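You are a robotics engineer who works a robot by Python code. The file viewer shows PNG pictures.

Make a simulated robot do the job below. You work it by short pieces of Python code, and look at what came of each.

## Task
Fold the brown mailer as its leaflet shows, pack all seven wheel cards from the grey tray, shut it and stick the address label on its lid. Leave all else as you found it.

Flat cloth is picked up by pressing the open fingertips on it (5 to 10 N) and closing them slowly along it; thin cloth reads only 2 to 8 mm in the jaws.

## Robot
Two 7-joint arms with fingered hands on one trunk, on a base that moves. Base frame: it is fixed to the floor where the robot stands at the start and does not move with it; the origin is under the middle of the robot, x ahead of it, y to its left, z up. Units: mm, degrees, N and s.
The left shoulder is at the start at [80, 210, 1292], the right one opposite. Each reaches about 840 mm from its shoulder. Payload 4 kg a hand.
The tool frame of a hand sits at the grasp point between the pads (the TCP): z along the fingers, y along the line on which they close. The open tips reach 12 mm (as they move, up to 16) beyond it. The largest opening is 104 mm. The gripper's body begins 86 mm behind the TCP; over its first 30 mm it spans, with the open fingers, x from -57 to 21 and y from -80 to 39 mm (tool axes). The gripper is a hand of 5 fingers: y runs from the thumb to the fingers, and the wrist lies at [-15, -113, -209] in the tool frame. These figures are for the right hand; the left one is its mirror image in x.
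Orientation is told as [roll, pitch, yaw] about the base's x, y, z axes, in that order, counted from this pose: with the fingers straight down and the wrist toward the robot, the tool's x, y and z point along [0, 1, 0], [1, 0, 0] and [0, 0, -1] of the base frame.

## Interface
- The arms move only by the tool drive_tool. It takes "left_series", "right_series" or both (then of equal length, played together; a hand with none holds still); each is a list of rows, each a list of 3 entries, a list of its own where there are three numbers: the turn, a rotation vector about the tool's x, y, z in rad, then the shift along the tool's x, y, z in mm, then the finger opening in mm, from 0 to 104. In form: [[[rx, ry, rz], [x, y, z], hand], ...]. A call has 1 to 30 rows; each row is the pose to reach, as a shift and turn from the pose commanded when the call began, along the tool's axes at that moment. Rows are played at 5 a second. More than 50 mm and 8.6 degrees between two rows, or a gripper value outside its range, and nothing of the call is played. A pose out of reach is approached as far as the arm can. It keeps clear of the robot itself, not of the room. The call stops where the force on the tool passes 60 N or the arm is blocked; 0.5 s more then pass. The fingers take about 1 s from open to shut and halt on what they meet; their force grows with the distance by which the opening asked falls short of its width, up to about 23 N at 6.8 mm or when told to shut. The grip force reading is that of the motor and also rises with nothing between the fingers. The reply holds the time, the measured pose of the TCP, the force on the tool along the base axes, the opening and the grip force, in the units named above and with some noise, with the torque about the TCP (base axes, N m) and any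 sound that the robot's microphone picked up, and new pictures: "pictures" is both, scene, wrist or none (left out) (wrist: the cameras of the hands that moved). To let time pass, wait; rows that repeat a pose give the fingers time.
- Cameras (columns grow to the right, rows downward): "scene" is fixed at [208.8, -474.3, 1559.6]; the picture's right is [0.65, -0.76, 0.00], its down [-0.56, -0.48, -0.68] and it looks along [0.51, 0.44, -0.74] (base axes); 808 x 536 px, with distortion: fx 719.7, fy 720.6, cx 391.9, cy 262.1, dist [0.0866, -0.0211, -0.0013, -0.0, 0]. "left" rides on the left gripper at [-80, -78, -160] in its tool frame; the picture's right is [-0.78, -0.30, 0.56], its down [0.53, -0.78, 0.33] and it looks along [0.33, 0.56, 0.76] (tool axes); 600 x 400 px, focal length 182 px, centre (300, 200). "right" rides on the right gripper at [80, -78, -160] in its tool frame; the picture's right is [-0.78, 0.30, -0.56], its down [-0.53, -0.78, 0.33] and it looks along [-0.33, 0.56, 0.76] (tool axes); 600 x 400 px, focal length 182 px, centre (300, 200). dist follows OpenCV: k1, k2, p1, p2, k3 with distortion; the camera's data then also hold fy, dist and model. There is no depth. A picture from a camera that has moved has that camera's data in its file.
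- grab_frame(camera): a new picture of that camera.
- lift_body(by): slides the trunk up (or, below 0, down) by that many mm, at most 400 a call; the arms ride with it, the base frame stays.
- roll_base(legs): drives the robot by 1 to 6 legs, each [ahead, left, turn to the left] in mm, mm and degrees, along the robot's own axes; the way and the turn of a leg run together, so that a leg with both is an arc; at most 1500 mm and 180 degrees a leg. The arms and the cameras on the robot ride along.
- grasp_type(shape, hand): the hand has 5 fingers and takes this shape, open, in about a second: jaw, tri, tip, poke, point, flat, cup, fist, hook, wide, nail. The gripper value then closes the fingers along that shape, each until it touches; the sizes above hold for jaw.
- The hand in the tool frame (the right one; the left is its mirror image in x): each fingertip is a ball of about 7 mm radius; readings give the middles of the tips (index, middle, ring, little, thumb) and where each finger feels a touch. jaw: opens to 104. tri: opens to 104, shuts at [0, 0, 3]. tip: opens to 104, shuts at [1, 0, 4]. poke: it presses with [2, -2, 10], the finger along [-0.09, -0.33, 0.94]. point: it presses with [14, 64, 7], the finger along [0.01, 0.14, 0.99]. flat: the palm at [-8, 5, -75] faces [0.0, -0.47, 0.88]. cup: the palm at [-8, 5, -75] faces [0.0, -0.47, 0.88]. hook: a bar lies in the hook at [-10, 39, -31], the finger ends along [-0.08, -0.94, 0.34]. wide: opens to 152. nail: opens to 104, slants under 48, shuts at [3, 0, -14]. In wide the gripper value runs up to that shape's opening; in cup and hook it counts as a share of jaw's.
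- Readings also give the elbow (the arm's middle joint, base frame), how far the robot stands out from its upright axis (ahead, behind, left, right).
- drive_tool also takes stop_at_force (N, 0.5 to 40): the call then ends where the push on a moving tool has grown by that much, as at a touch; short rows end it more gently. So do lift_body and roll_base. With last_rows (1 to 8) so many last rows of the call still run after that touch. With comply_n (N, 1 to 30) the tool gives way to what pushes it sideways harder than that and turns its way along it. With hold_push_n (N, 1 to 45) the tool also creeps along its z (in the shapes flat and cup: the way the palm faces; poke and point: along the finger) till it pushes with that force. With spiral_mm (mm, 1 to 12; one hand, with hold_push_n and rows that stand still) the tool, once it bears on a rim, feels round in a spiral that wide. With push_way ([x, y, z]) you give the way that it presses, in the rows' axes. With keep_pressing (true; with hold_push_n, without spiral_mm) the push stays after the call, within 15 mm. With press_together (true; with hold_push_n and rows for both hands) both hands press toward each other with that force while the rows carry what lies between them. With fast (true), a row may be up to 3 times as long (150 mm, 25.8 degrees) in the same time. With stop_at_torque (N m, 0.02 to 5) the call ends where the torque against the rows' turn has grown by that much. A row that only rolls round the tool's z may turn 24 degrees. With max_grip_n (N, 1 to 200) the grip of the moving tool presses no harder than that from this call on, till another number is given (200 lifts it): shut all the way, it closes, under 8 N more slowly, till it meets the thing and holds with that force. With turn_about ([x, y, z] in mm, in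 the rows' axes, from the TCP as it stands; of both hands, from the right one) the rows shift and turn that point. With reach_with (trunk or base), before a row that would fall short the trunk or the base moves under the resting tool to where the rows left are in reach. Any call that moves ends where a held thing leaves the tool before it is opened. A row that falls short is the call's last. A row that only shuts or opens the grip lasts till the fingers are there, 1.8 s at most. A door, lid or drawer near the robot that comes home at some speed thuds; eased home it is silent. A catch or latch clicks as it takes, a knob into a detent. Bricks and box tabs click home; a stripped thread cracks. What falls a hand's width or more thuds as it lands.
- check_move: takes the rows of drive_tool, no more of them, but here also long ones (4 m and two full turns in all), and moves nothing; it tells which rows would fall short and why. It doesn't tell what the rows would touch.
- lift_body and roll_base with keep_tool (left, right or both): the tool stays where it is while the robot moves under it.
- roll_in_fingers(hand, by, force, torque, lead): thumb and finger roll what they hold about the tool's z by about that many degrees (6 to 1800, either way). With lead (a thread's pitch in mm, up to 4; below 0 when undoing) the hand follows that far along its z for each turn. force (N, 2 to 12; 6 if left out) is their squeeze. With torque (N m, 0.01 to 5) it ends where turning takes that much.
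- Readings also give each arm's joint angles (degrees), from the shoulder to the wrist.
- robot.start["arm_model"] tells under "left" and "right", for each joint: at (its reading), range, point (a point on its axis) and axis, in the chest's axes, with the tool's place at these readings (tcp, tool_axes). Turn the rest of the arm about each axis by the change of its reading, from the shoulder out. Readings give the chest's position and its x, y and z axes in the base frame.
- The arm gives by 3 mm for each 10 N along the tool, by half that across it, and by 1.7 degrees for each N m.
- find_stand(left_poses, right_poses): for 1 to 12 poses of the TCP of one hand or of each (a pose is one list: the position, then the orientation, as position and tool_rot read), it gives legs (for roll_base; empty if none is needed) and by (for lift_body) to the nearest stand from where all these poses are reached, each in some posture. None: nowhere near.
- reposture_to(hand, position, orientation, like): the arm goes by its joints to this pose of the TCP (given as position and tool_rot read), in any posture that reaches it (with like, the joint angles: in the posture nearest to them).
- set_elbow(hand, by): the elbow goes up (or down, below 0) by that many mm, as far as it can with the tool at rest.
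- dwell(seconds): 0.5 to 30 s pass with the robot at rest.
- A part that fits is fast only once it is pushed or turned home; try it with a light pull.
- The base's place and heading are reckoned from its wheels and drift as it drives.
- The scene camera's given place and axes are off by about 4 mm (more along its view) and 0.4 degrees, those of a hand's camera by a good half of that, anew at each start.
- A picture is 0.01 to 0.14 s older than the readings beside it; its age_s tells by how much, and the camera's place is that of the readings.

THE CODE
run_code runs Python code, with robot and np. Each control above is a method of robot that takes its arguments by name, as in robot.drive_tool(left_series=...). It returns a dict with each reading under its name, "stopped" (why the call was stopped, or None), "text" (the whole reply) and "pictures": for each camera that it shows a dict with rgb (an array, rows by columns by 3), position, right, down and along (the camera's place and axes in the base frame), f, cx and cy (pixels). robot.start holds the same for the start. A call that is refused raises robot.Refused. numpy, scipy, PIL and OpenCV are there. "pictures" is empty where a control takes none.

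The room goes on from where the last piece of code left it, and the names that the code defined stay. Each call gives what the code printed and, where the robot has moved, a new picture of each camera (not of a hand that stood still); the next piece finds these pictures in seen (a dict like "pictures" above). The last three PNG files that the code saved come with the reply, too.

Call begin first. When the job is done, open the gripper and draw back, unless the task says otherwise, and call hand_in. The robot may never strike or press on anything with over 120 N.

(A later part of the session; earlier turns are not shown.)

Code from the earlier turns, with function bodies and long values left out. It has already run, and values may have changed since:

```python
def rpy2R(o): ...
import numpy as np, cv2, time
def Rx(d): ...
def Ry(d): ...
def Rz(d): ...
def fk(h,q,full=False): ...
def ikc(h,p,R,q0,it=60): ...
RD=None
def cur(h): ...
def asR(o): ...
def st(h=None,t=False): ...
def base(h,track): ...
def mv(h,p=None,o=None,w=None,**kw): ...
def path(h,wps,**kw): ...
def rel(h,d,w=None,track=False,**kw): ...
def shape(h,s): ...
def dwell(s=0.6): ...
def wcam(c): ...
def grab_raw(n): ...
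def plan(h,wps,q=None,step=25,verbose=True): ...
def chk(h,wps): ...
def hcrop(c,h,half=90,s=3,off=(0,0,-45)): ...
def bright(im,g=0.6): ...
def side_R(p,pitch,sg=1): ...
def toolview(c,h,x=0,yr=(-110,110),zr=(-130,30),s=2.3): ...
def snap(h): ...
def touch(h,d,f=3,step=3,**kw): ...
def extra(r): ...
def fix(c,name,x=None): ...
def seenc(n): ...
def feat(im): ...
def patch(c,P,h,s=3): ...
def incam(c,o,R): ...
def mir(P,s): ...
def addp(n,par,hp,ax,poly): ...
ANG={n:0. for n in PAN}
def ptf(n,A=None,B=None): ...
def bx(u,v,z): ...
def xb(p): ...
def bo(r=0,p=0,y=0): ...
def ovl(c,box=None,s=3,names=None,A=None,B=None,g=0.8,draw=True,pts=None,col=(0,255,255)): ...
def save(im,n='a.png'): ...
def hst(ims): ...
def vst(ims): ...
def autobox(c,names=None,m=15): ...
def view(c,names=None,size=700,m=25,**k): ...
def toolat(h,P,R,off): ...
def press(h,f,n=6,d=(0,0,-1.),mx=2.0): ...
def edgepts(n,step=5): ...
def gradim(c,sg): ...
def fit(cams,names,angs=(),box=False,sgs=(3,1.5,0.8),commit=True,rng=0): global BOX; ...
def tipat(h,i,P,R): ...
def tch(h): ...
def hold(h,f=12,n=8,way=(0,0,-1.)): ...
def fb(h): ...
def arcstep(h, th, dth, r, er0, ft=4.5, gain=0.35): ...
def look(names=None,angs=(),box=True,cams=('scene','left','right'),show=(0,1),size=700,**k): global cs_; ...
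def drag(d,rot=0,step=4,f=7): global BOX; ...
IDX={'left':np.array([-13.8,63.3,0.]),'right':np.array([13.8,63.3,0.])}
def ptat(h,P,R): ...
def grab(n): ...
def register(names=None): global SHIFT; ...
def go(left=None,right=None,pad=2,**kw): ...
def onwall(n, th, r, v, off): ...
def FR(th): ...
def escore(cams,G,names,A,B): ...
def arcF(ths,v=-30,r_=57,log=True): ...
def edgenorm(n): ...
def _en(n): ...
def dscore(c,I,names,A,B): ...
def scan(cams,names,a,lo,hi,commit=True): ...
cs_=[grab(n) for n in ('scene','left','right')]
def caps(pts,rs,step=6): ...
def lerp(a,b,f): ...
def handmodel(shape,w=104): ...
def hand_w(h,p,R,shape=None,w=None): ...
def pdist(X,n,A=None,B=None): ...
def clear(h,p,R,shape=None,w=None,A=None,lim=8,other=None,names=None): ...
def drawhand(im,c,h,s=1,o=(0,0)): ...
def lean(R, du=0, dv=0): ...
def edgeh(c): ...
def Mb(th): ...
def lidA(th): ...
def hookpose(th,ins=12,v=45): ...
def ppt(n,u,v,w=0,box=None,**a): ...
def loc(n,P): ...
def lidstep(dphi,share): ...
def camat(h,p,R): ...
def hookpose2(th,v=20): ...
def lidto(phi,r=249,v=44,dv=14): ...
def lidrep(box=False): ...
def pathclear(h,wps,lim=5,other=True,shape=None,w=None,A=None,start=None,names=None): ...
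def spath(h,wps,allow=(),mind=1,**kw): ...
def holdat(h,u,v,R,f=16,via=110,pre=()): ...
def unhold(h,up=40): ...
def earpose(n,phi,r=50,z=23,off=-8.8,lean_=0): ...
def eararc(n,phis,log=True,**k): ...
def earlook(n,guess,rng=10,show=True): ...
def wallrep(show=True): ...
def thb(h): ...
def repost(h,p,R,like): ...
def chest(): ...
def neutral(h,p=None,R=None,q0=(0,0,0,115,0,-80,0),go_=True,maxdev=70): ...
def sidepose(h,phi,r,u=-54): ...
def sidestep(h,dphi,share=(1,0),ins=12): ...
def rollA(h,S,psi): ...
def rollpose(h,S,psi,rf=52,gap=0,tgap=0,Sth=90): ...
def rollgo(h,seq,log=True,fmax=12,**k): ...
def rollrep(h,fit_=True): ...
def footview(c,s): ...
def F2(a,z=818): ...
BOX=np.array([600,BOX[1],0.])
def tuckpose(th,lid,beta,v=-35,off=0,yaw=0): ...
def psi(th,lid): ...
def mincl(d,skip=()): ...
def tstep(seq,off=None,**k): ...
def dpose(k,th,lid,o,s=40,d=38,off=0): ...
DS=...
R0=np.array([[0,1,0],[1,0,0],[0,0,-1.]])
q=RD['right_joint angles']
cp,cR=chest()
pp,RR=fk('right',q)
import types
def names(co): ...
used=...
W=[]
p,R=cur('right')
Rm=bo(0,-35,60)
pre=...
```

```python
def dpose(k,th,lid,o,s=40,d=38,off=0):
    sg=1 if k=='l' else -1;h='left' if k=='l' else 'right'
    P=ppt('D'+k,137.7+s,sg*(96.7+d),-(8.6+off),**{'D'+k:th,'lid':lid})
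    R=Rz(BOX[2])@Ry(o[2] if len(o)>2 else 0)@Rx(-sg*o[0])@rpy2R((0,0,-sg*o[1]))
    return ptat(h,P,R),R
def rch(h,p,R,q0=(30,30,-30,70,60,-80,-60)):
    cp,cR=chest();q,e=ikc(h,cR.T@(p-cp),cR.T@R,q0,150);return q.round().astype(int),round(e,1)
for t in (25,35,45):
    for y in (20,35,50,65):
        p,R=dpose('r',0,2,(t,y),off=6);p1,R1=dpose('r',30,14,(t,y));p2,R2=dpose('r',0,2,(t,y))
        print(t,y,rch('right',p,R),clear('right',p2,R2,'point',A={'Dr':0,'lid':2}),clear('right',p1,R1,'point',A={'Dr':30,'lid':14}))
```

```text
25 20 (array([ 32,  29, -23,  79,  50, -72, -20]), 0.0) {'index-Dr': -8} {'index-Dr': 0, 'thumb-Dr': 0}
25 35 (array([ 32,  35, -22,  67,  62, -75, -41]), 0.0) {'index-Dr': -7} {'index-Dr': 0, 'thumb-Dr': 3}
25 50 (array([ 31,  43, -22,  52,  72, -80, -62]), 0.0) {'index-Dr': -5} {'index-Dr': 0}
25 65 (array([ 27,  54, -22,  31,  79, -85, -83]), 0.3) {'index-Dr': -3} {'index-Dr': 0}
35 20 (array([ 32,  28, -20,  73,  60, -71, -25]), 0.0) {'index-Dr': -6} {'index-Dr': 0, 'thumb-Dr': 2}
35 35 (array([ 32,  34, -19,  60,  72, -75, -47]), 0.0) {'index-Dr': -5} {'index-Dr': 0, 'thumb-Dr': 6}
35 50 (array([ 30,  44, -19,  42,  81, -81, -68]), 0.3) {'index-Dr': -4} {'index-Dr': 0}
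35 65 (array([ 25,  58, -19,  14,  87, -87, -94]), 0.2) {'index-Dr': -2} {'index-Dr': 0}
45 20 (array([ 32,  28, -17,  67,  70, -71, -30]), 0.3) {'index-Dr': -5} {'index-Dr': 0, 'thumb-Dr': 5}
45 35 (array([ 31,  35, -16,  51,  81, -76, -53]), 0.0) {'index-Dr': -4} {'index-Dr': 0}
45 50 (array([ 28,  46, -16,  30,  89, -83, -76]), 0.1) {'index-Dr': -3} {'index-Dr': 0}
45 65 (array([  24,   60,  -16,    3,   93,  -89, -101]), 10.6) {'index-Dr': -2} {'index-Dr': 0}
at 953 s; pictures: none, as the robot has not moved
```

```python
DS=[(0,2,(40,42,8),10),(0,2,(40,42,8),0),(15,10,(40,42,4),0),(30,14,(40,42,0),0),(50,10,(38,42,0),0),(70,6,(36,42,0),0),(90,2,(36,42,0),0),(110,0,(38,42,0),0),(125,-3,(40,42,-5),0)]
W=[]
for th,l,o,off in DS:
    p,R=dpose('r',th,l,o,off=off);W.append((p,R))
    print(th,xb(p+R@IDX['right']),clear('right',p,R,'point',A={'Dr':th,'lid':l},other=True))
p,R=cur('right');Rm=W[0][1]
path('right',[(p+[-30,-50,40],bo(0,-35,0),104),(p+[-40,-160,30],bo(0,-20,20))],quiet=True)
shape('right','point')
pre=[(ptat('right',bx(20,-210,140),Rm),Rm),(ptat('right',bx(92,-195,125),Rm),Rm),W[0]]
spath('right',pre)
print(np.array(RD['right_fingertips'])[0],fb('left'))
def dstep(k,seq,s=40,d=38,**kw):
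    h='left' if k=='l' else 'right';h2='right' if k=='l' else 'left'
    for th,l,o,off in seq:
        p,R=dpose(k,th,l,o,s,d,off)
        r=mv(h,p,R,step=5,ang=3,track=True,quiet=True,stop_at_force=12,pad=2,**kw)
        print(th,'F',fb(h),'T',tch(h),'hold',fb(h2))
        if r['stopped']: break
dstep('r',DS[1:5])
ANG['Dr']=48;ANG['lid']=10
look(['lid','T','Dr'],('lid','Dr'),False,show=(0,1),rng=9)
```

```text
0 [  91.1 -134.7  109.7] {'thumb-Dr': 5}
0 [  81.1 -134.7  109.8] {'index-Dr': -1}
15 [  65.4 -135.6  109.3] {'index-Dr': 0}
30 [  52.8 -133.9  106.7] {'index-Dr': 0}
50 [  43.5 -127.7  106.3] {'index-Dr': 0}
70 [  37.  -117.8  107.6] {'index-Dr': 0}
90 [  34.5 -105.3  110. ] {'index-Dr': 0}
110 [ 35.2 -91.8 111.4] {'index-Dr': 0}
125 [ 40.  -81.9 113. ] {'index-Dr': 0}
R p [651.7 254.7 880.6] o [ 37.1 -18.8  32.6] F [-0.4 -0.1 -0.2] w 0.1 g 0.1 point q [ 31  41 -19  46  79 -80 -51] {}
[13.3 60.1  2.2] [ 1.  -1.8 16.8]
0 F [ 0.2 -0.   0.6] T {} hold [ 0.9 -2.2 15.5]
15 F [ 1.1 -0.6  0.5] T {0: [60.9, -137.6, 108.0]} hold [ 0.6 -1.3 16.7]
30 F [ 3.2 -2.1  1.3] T {0: [47.3, -135.0, 103.8]} hold [-0.6 -0.8 16.3]
50 F [ 3.  -2.5 -0.4] T {0: [39.1, -130.0, 103.9]} hold [-0.6 -1.1 16.8]
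fit {'lid': 19.7, 'Dr': 32.0} BOX [604.8 429.7  -0.2] score 0.56
at 967 s; pictures: scene, right, left, a.png
```

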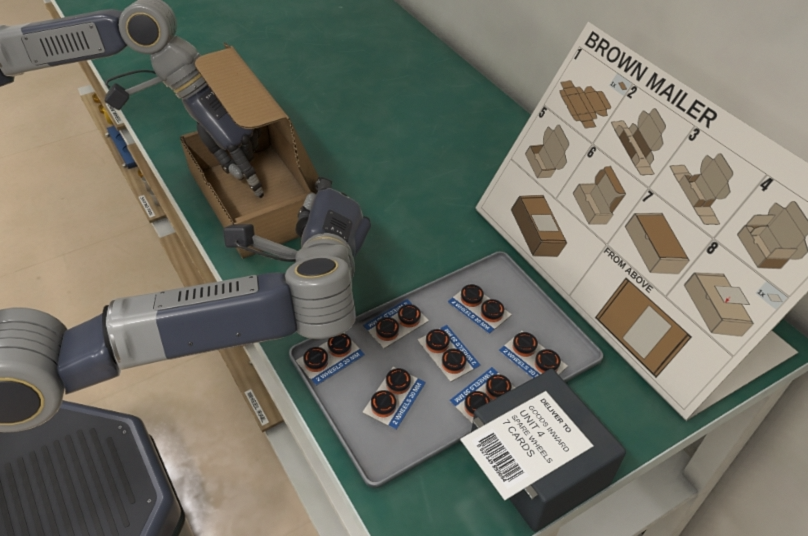

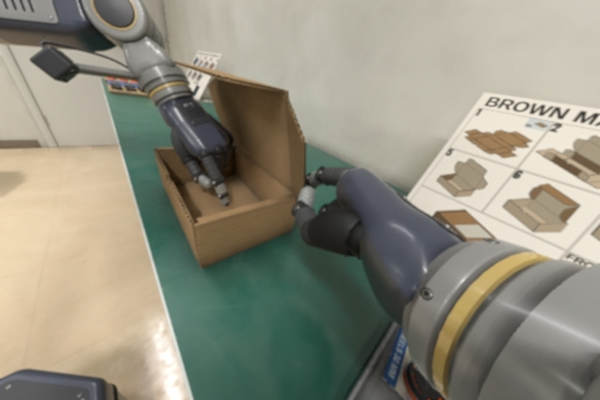

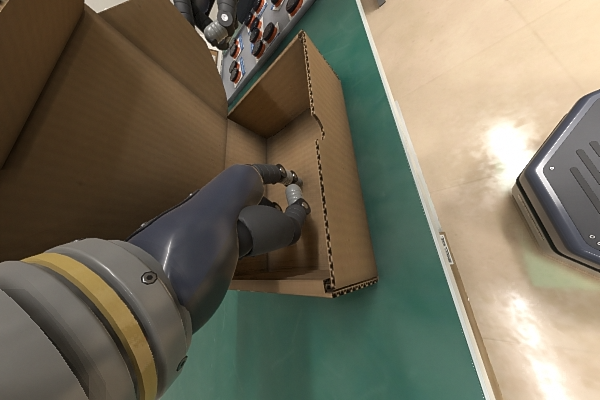

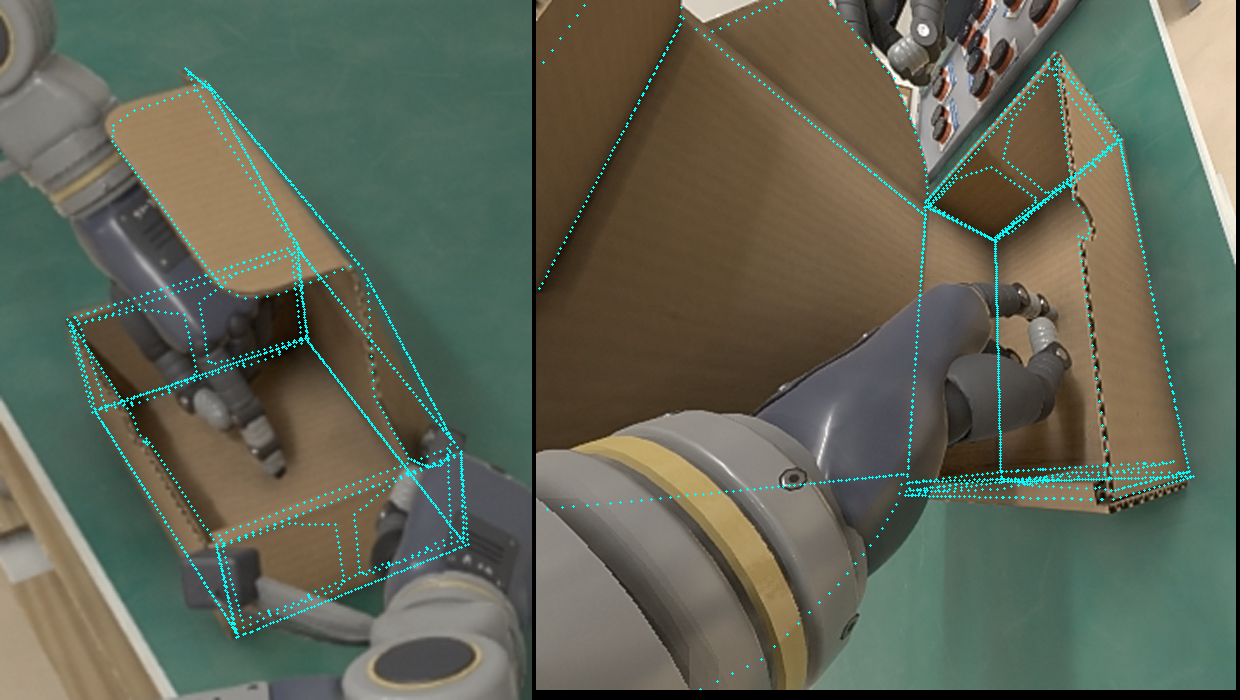

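```python
dstep('r',[(60,6,(38,42,0),0),(75,4,(36,42,0),0),(90,2,(36,42,0),0)],s=38,d=35)
ANG['Dr']=84;ANG['lid']=8
look(['lid','T','Dr'],('lid','Dr'),False,show=(0,1),rng=9)
```

```text
60 F [ 3.1 -5.4  0.8] T {0: [40.6, -125.3, 104.1]} hold [-2.9  0.8 16.6]
75 F [ 2.  -6.3 -0.1] T {0: [39.6, -117.7, 104.9], 4: [17.0, -140.7, 116.4]} hold [-1.7  2.8 16.8]
  >> heard: click, click
90 F [ 3.1 -9.3 -0.4] T {0: [40.9, -103.5, 106.1]} hold [-3.   5.  15.6]
fit {'lid': 17.0, 'Dr': 62.2} BOX [604.8 429.7  -0.2] score 0.51
at 971 s; pictures: scene, right, a.png
```

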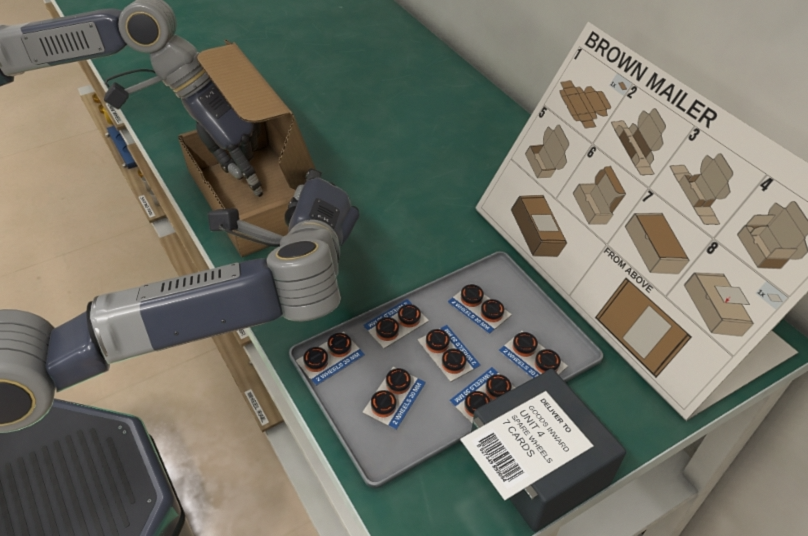

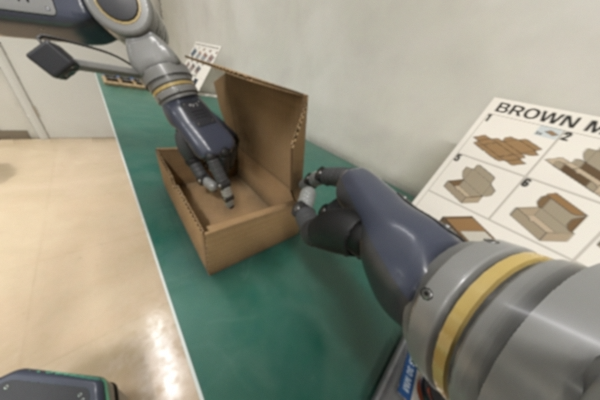

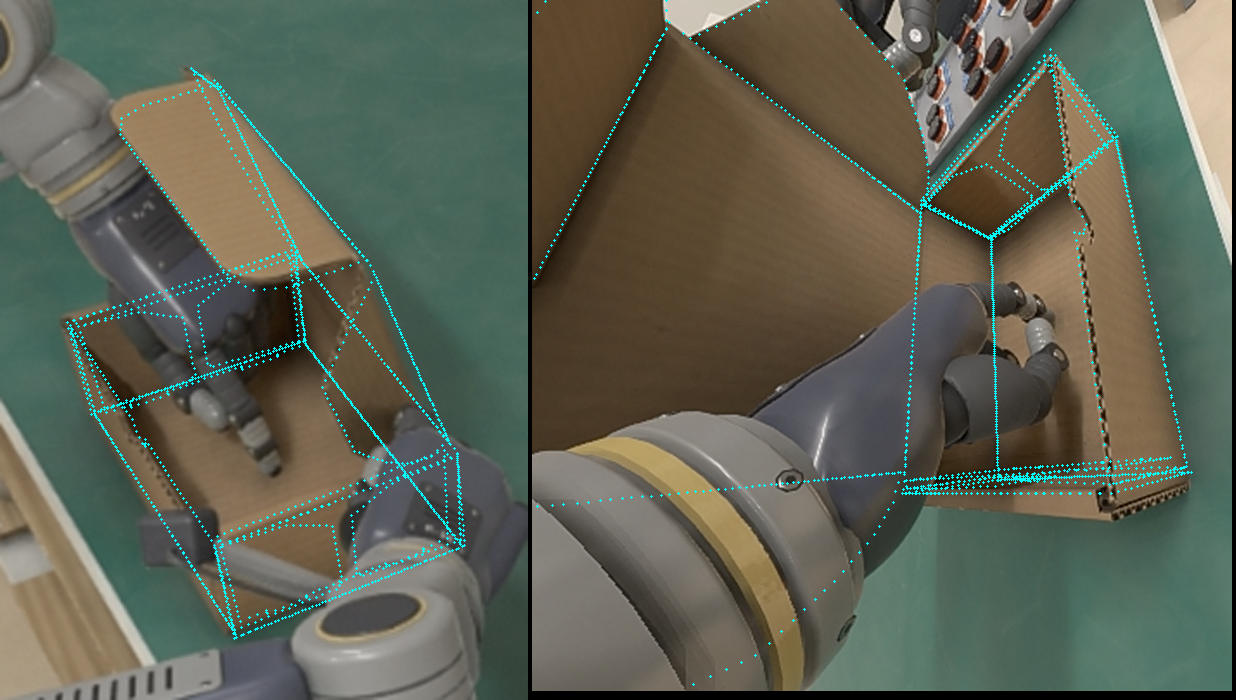

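```python
rel('right',[0,-6,0],step=3,quiet=True)
print(fb('right'),fb('left'))
look(['lid','T','Dr','F','Br'],('lid','Dr'),True,show=(0,1),rng=4)
c0,c1,c2=cs_
save(hst([ovl(c1,(170,0,340,170),5,draw=False),ovl(c2,(170,130,340,300),5,draw=False)]),'b.png')
```

```text
[ 3.2 -4.1 -0.3] [-1.5  4.3 15. ]
fit {'lid': 15.9, 'Dr': 57.9} BOX [602.9 432.7  -0.9] score 0.6
at 972 s; pictures: scene, right, left, a.png, b.png
```

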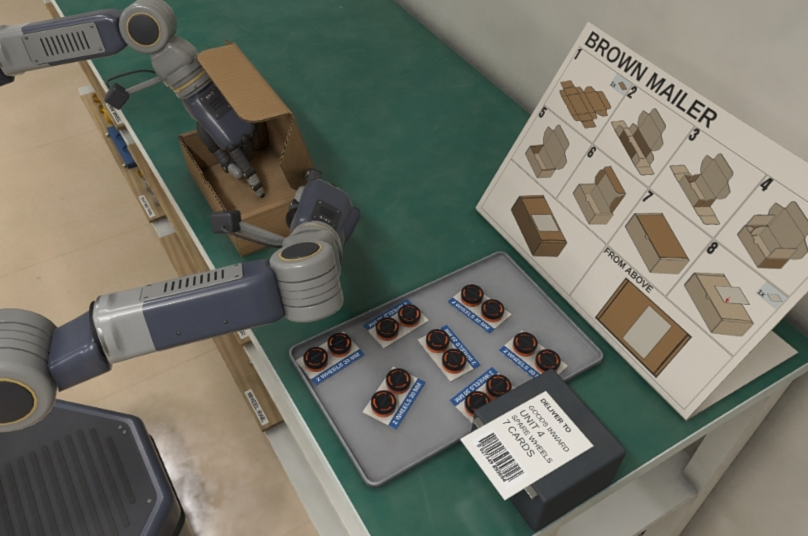

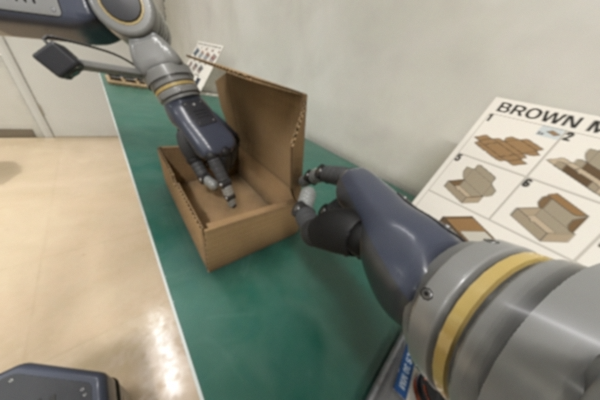

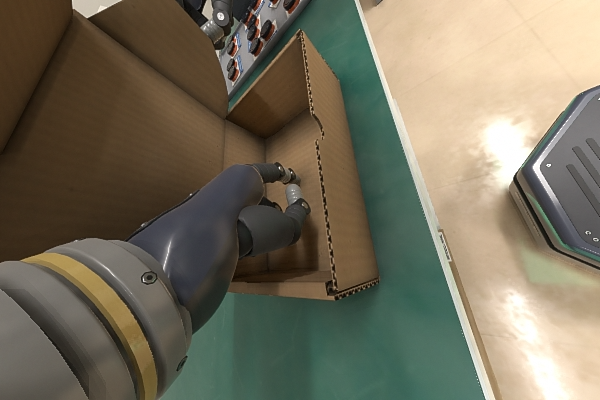

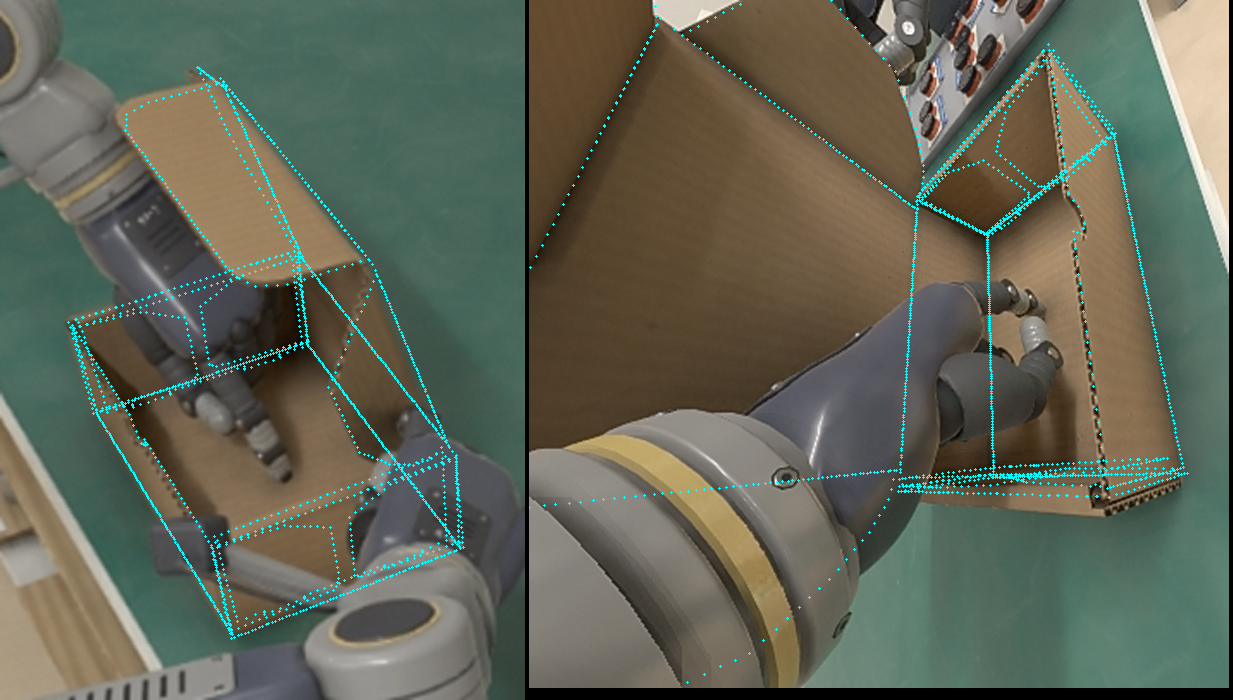

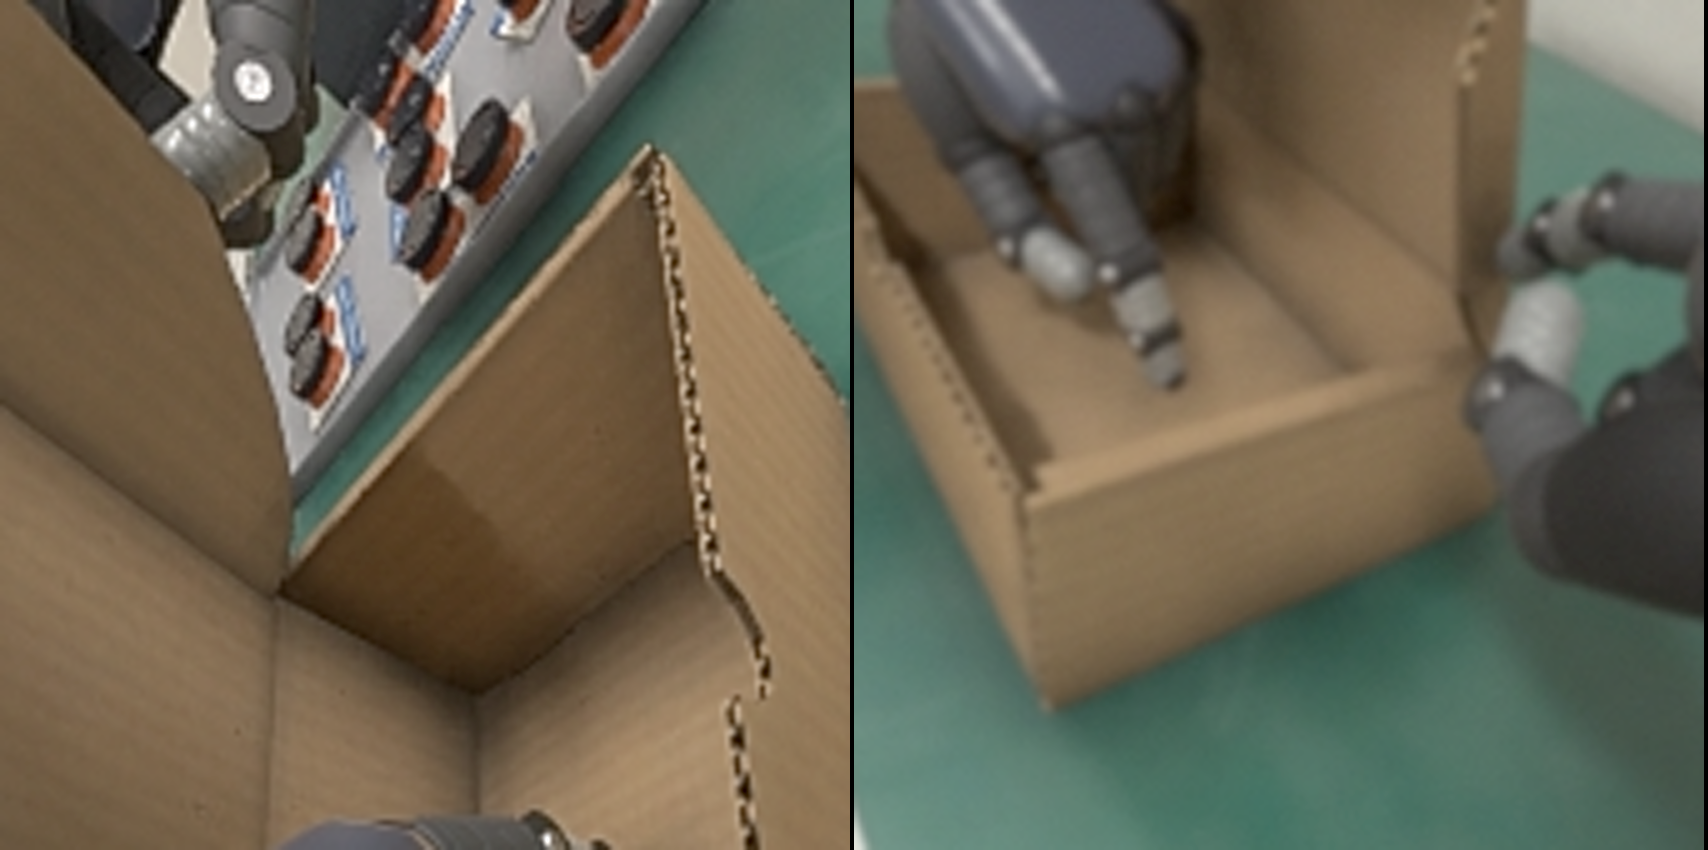

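```python
rel('right',[12,-35,0],step=5,quiet=True)
rel('right',[0,-25,0],quiet=True)
print(fb('right'),fb('left'),tch('left'))
ANG['Dr']=25;ANG['lid']=4
look(['lid','T','Dr','F','Br'],('lid','Dr'),True,show=(0,1,2),size=640,rng=6)
c0,c1,c2=cs_
save(hst([ovl(c1,(200,20,400,320),3,draw=False),ovl(c2,(120,100,340,300),4.5,draw=False)]),'b.png')
```

```text
[-0.2 -0.2 -0.1] [-0.7 -0.4 15.7] {0: [-0.5, -7.6, 1.9]}
fit {'lid': 14.7, 'Dr': 36.9} BOX [602.4 434.   -0.8] score 0.6
at 976 s; pictures: scene, right, left, a.png, b.png
```

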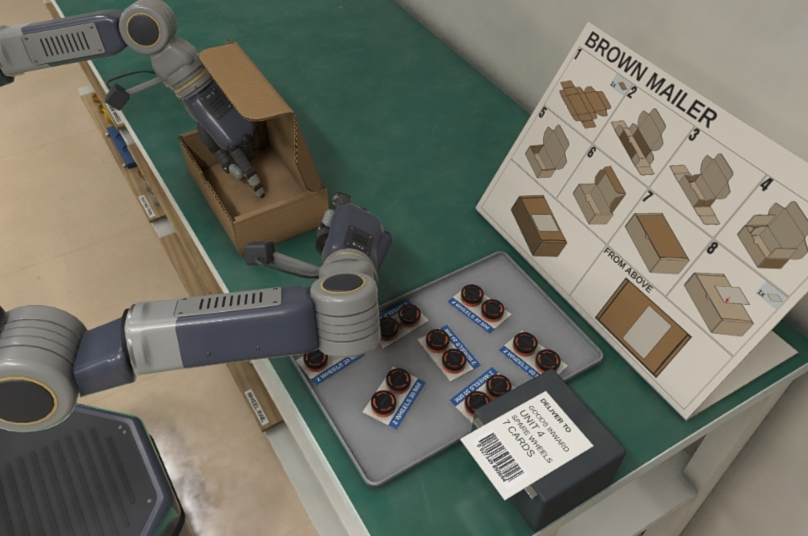

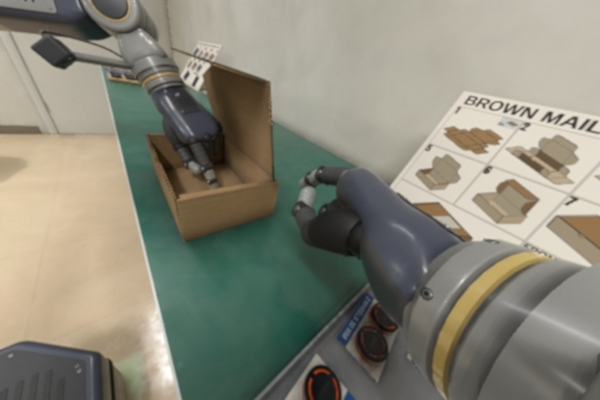

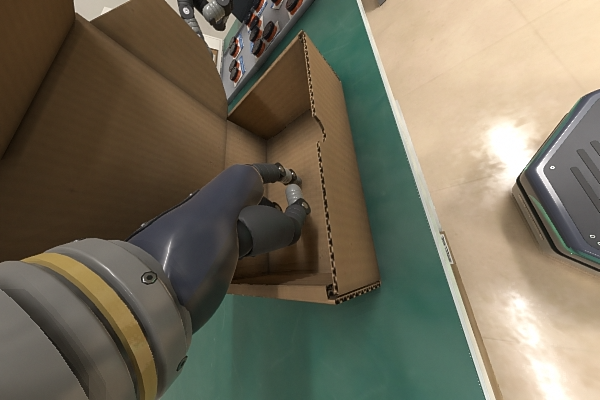

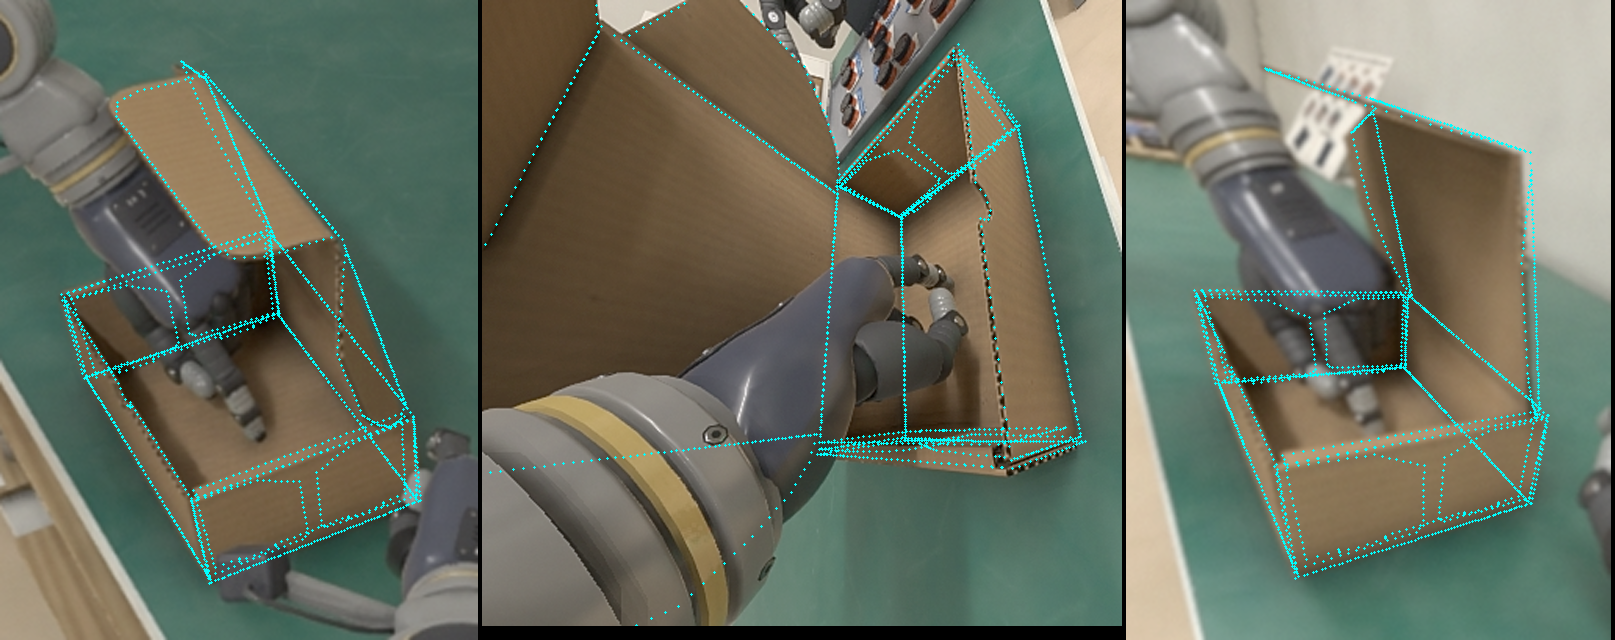

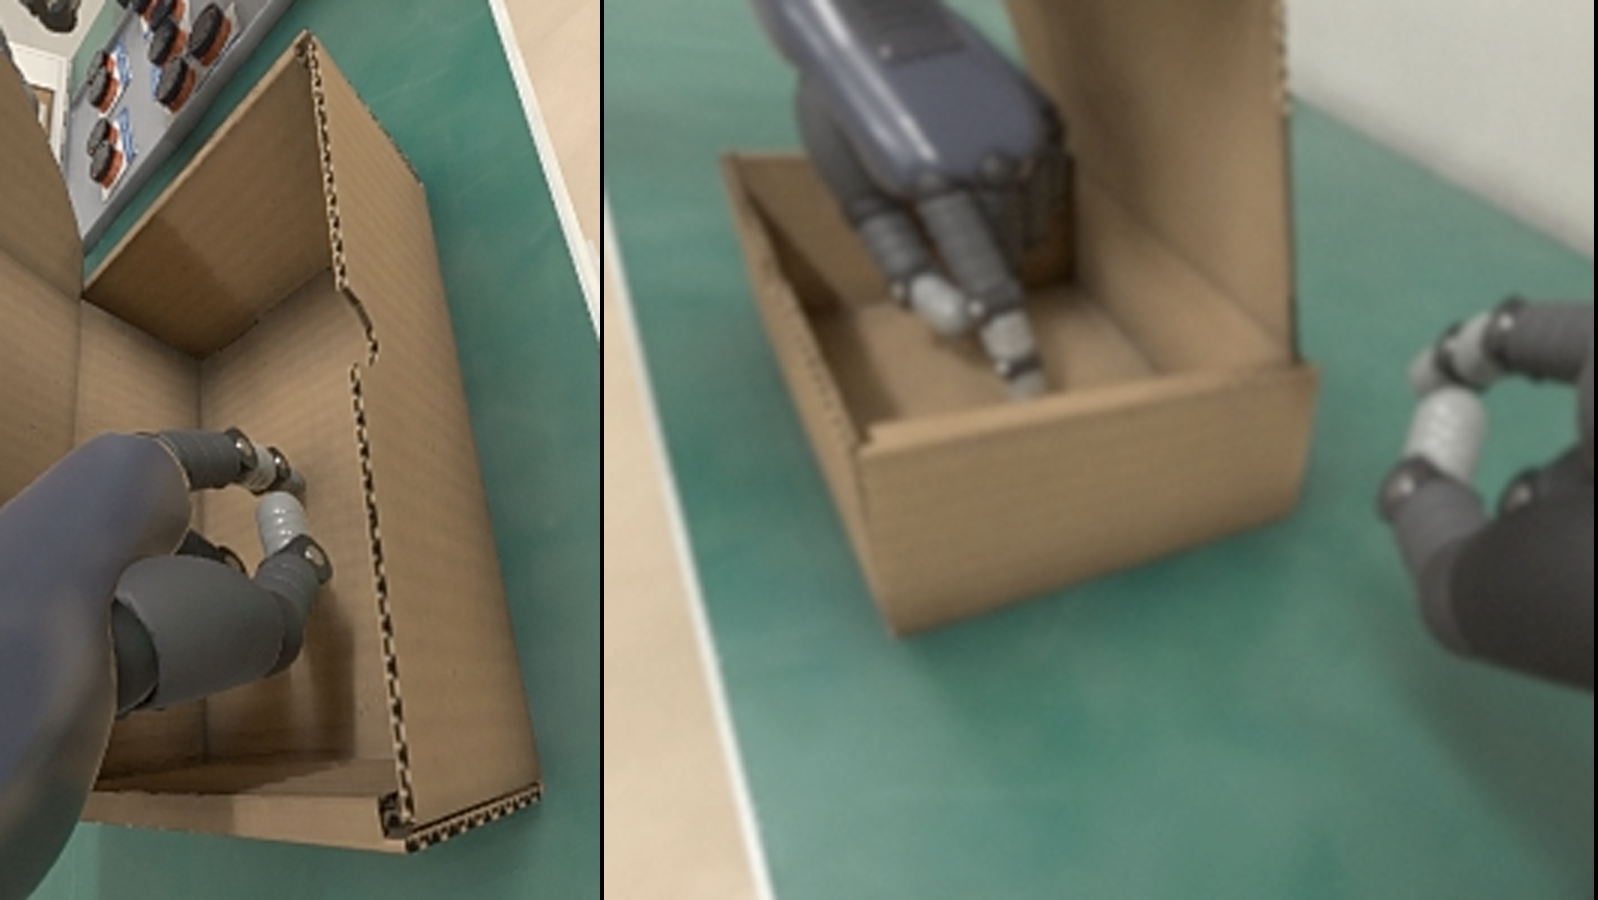

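```python
B0=BOX.copy()
for nm,cc in (('scene',[c0]),('left',[c1]),('right',[c2]),('all',cs_)):
    for d in (0,4):
        BOX=B0+[0,d,0]
        print(nm,d,end=' ');fit(cc,['lid','T','Dr','F'],('lid','T','Dr','F','B'),True,sgs=(1.5,0.8),commit=False)
BOX=B0
save(ovl(c0,(160,20,360,270),4.5,draw=False),'a.png')
save(ovl(c0,(160,20,360,270),4.5,names=['F','Sr','Sl','lid','T','Dr']),'b.png')
```

```text
scene 0 fit {'lid': 15.9, 'T': 74.9, 'Dr': 31.9, 'F': 99.6, 'B': 84.2} BOX [589.9 433.9  -0.8] score 0.82
scene 4 fit {'lid': 15.5, 'T': 73.6, 'Dr': 34.4, 'F': 88.5, 'B': 88.0} BOX [602.9 438.3  -0.8] score 0.8
left 0 fit {'lid': 13.8, 'T': 79.6, 'Dr': 33.3, 'F': 90.2, 'B': 88.7} BOX [602.5 432.4  -0.5] score 0.5
left 4 fit {'lid': 13.3, 'T': 77.9, 'Dr': 34.2, 'F': 90.8, 'B': 89.8} BOX [601.9 437.   -0.5] score 0.49
right 0 fit {'lid': 13.2, 'T': 76.9, 'Dr': 32.2, 'F': 88.8, 'B': 88.4} BOX [603.3 444.7  -0.4] score 0.86
right 4 fit {'lid': 14.7, 'T': 75.8, 'Dr': 34.6, 'F': 89.3, 'B': 87.6} BOX [602.7 439.9  -0.3] score 0.85
all 0 fit {'lid': 15.2, 'T': 74.2, 'Dr': 34.2, 'F': 90.9, 'B': 87.8} BOX [601.7 434.9  -0.9] score 0.69
all 4 fit {'lid': 14.4, 'T': 74.6, 'Dr': 34.2, 'F': 90.6, 'B': 88.4} BOX [602.1 434.7  -1. ] score 0.69
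at 976 s; pictures: a.png, b.png
```

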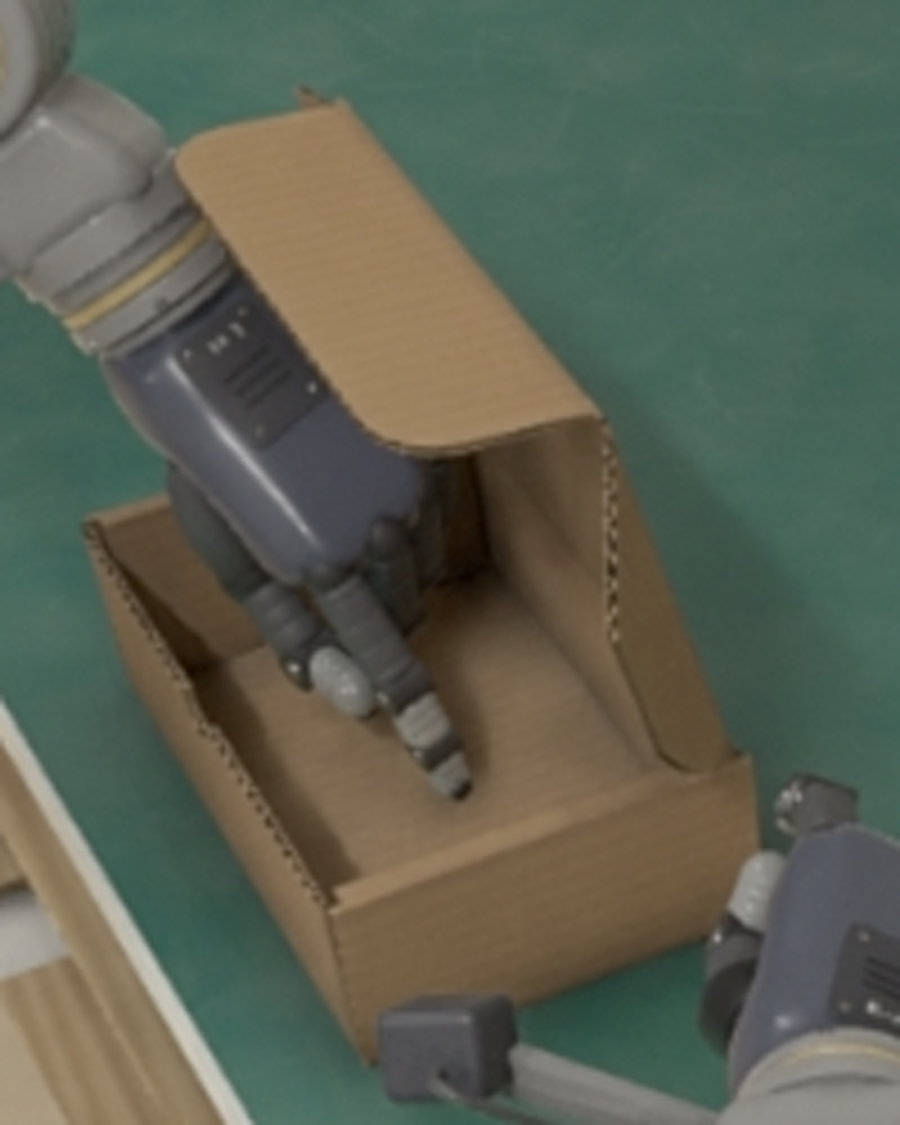

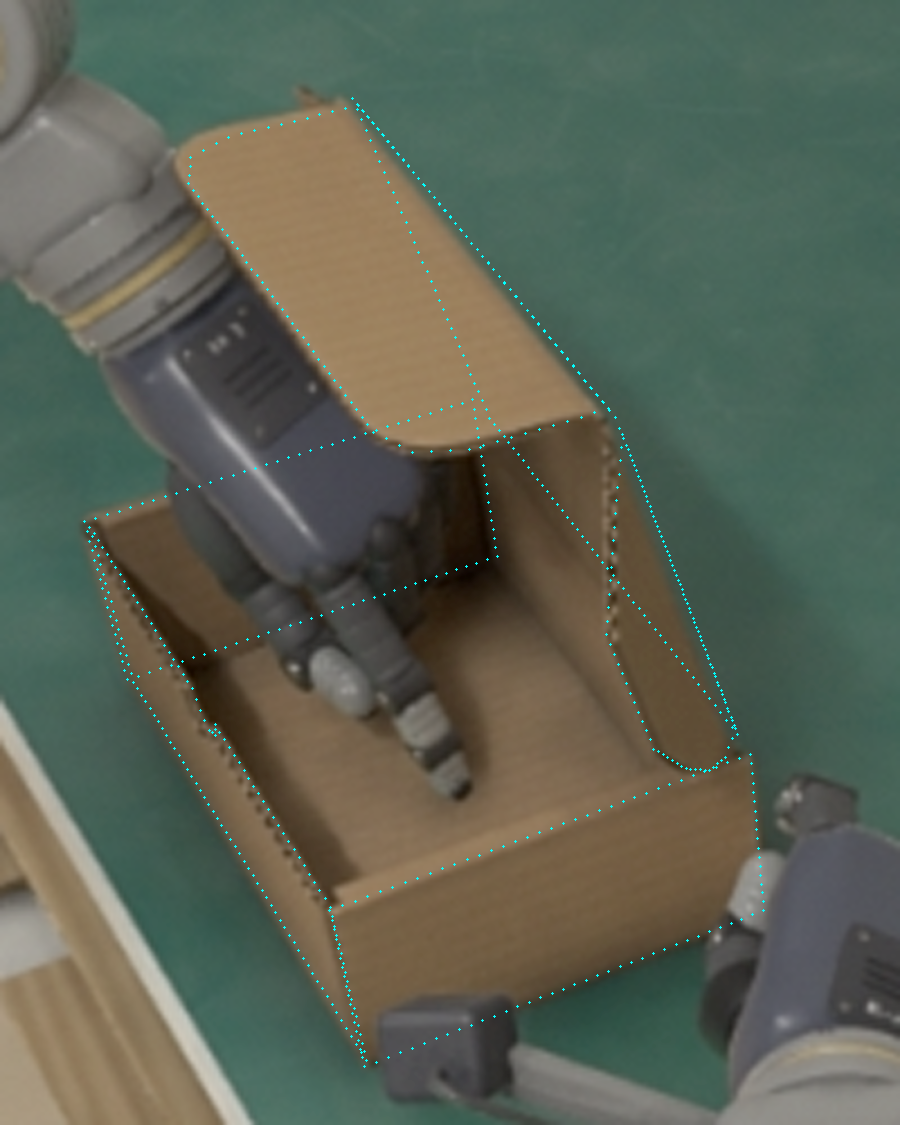

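```python
BOX=np.array([602.5,437.5,-0.6]);ANG.update(lid=14.6,T=75.5,Dr=34.2,F=89.7,B=88.)
print(clear('left',*cur('left'),lim=15))
c2=cs_[2]
save(hst([ovl(c2,(120,10,300,230),4.5,draw=False),ovl(c2,(120,10,300,230),4.5,names=['T','lid','Dr','Dl'])]),'a.png')
save(hst([ovl(c1,(0,0,300,400),2.5,draw=False),ovl(c1,(0,0,300,400),2.5,names=['T','lid','Dr','Dl'])]),'b.png')
```

```text
{'index-base': -2, 'index-table': 1, 'wrist-T': 5}
at 976 s; pictures: a.png, b.png
```

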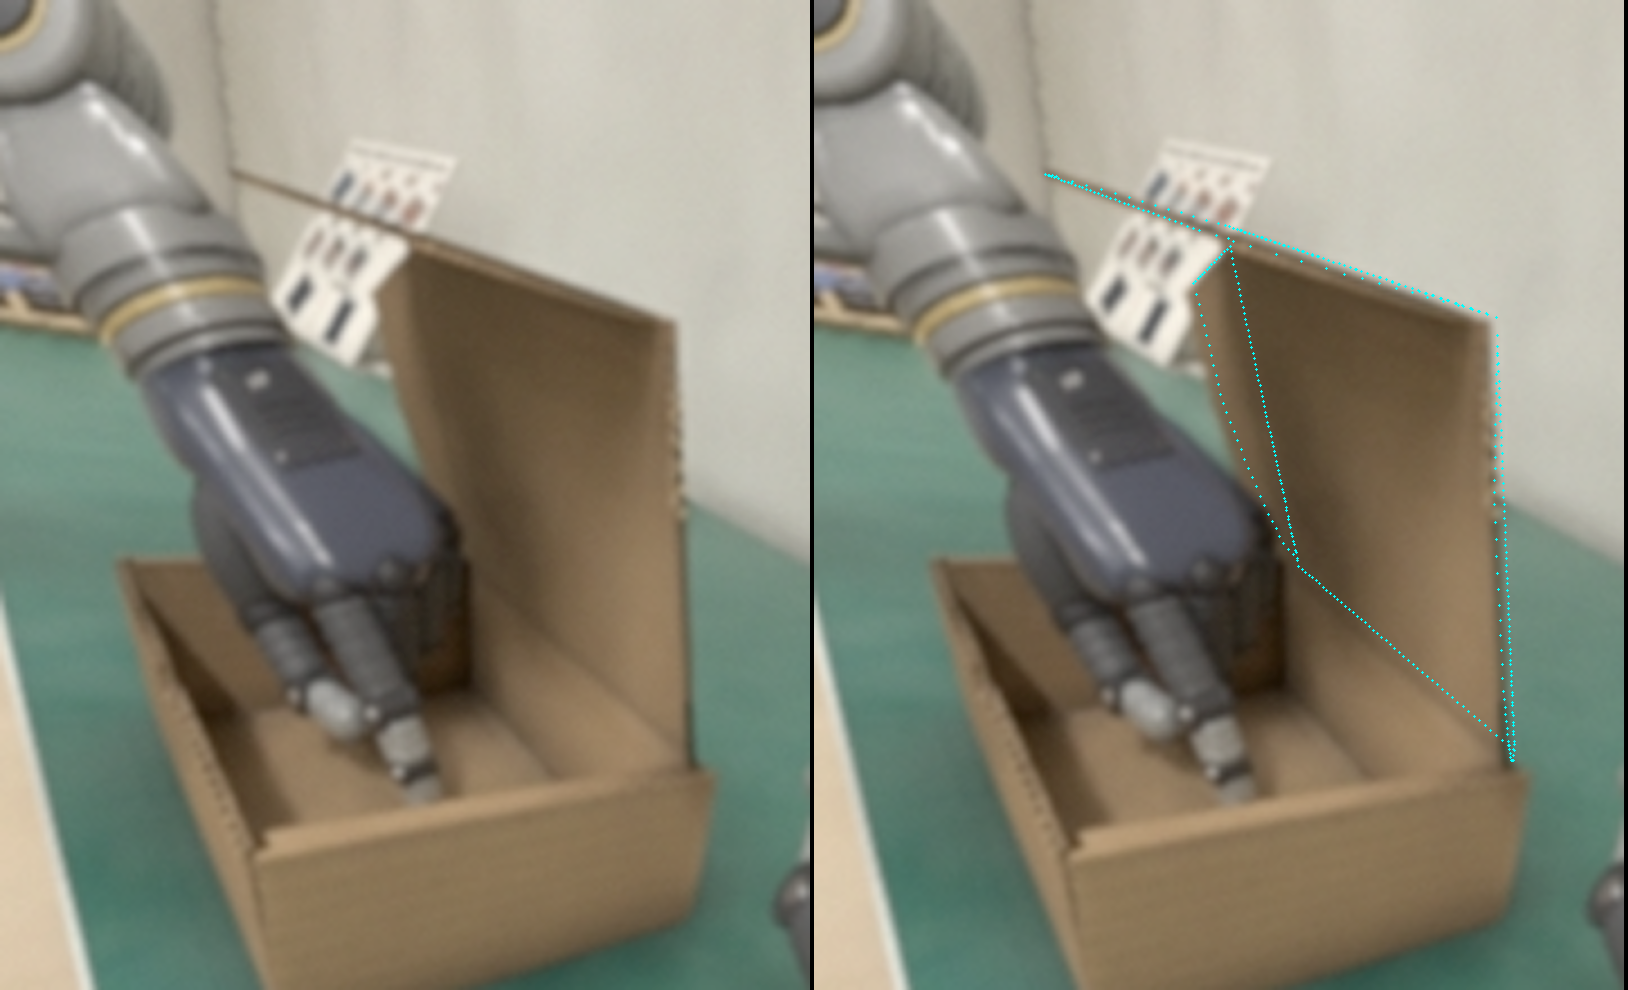

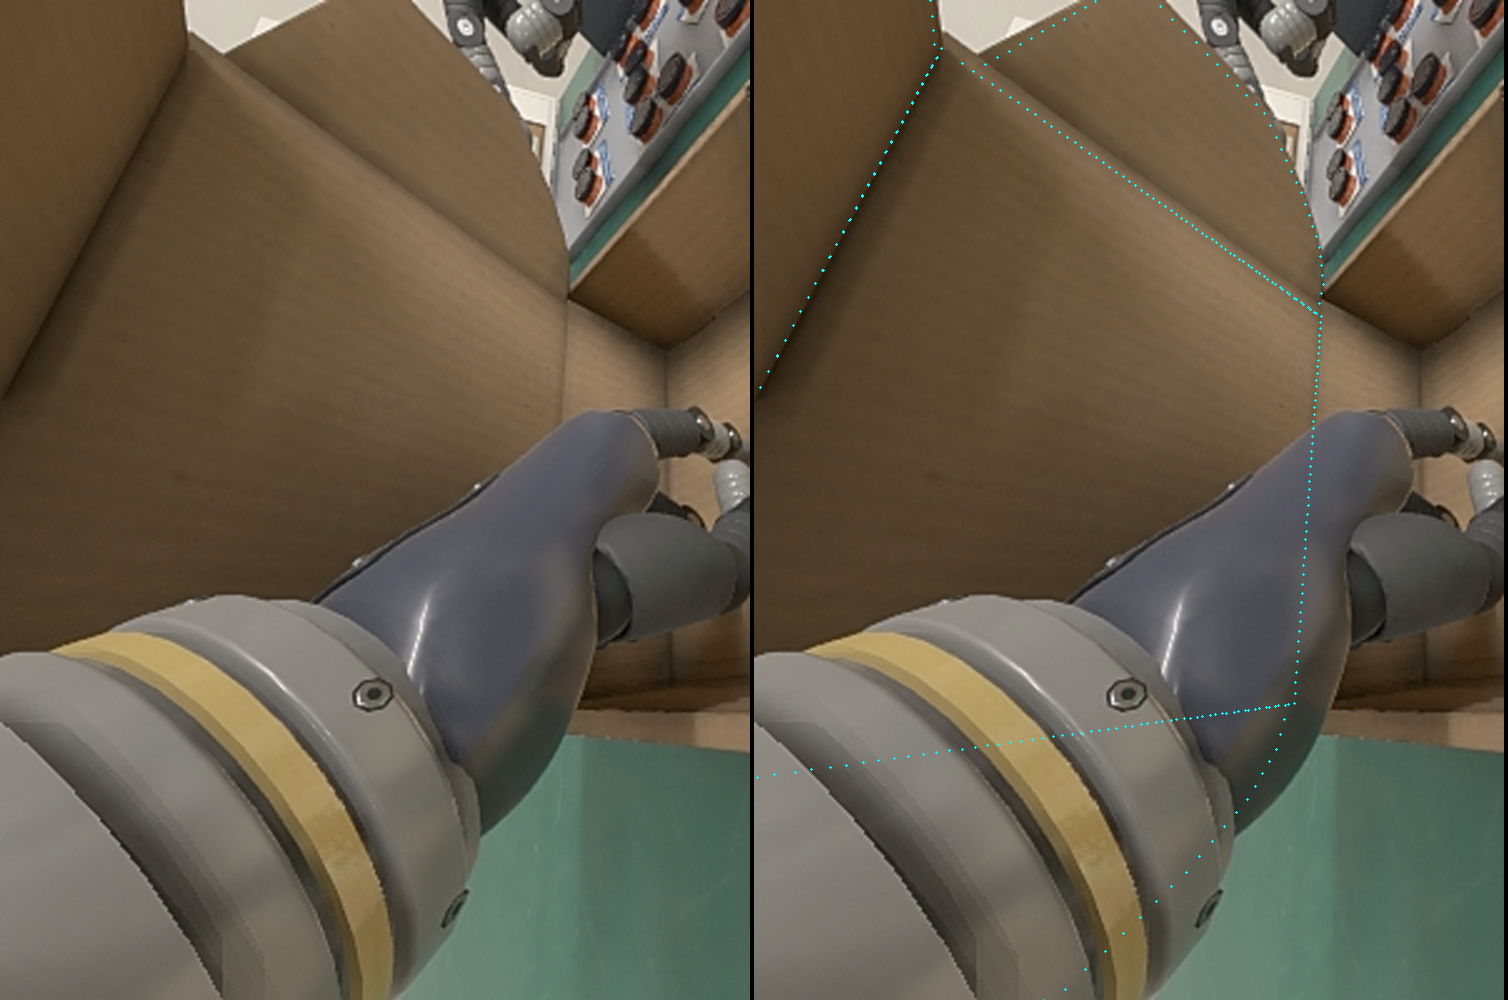

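```python
Rv=bo(0,-5,20)
def lidback(l,off=0,v=-55):
    E=ppt('T',336.5,v,0,lid=l)
    return ptat('right',E+Rz(BOX[2])@np.array([-8.5-off,0,-12.]),Rv),Rv
p,R=cur('right')
w0=[(p+[-40,0,90],R),(ptat('right',bx(-60,-120,200),Rv),Rv),lidback(14.6,15)]
for l in (14.6,0,-15,-25): print(l,clear('right',*lidback(l),A={'lid':l},other=True))
spath('right',w0,quiet=True)
for l in (14,7,0,-7,-15):
    mv('right',*lidback(l),step=5,track=True,quiet=True,pad=3,stop_at_force=8);print(l,fb('right'),tch('right'))
ANG['lid']=-14
look(['lid','T','Dr'],('lid','T','Dr'),False,show=(0,1),rng=6)
mv('right',*lidback(14,10),step=6,quiet=True)
ANG['lid']=0
look(['lid','T','Dr'],('lid',),False,show=(0,1),rng=15)
```

```text
14.6 {'index-T': 2}
0 {'index-T': 2}
-15 {'index-T': 2}
-25 {'index-T': 2}
14 [ 0.   0.5 -0.4] {}
7 [-0.8 -0.7  0.3] {0: [-7.6, -56.3, 215.1]}
0 [-0.4  0.1  0.3] {}
-7 [-1.  -0.1 -0.4] {0: [29.3, -58.0, 231.8]}
-15 [-1.1  0.2  0. ] {0: [52.9, -57.1, 236.5]}
fit {'lid': -11.8, 'T': 68.1, 'Dr': 29.2} BOX [602.5 437.5  -0.6] score 0.52
fit {'lid': -5.4} BOX [602.5 437.5  -0.6] score 0.55
at 992 s; pictures: scene, right, left, a.png
```

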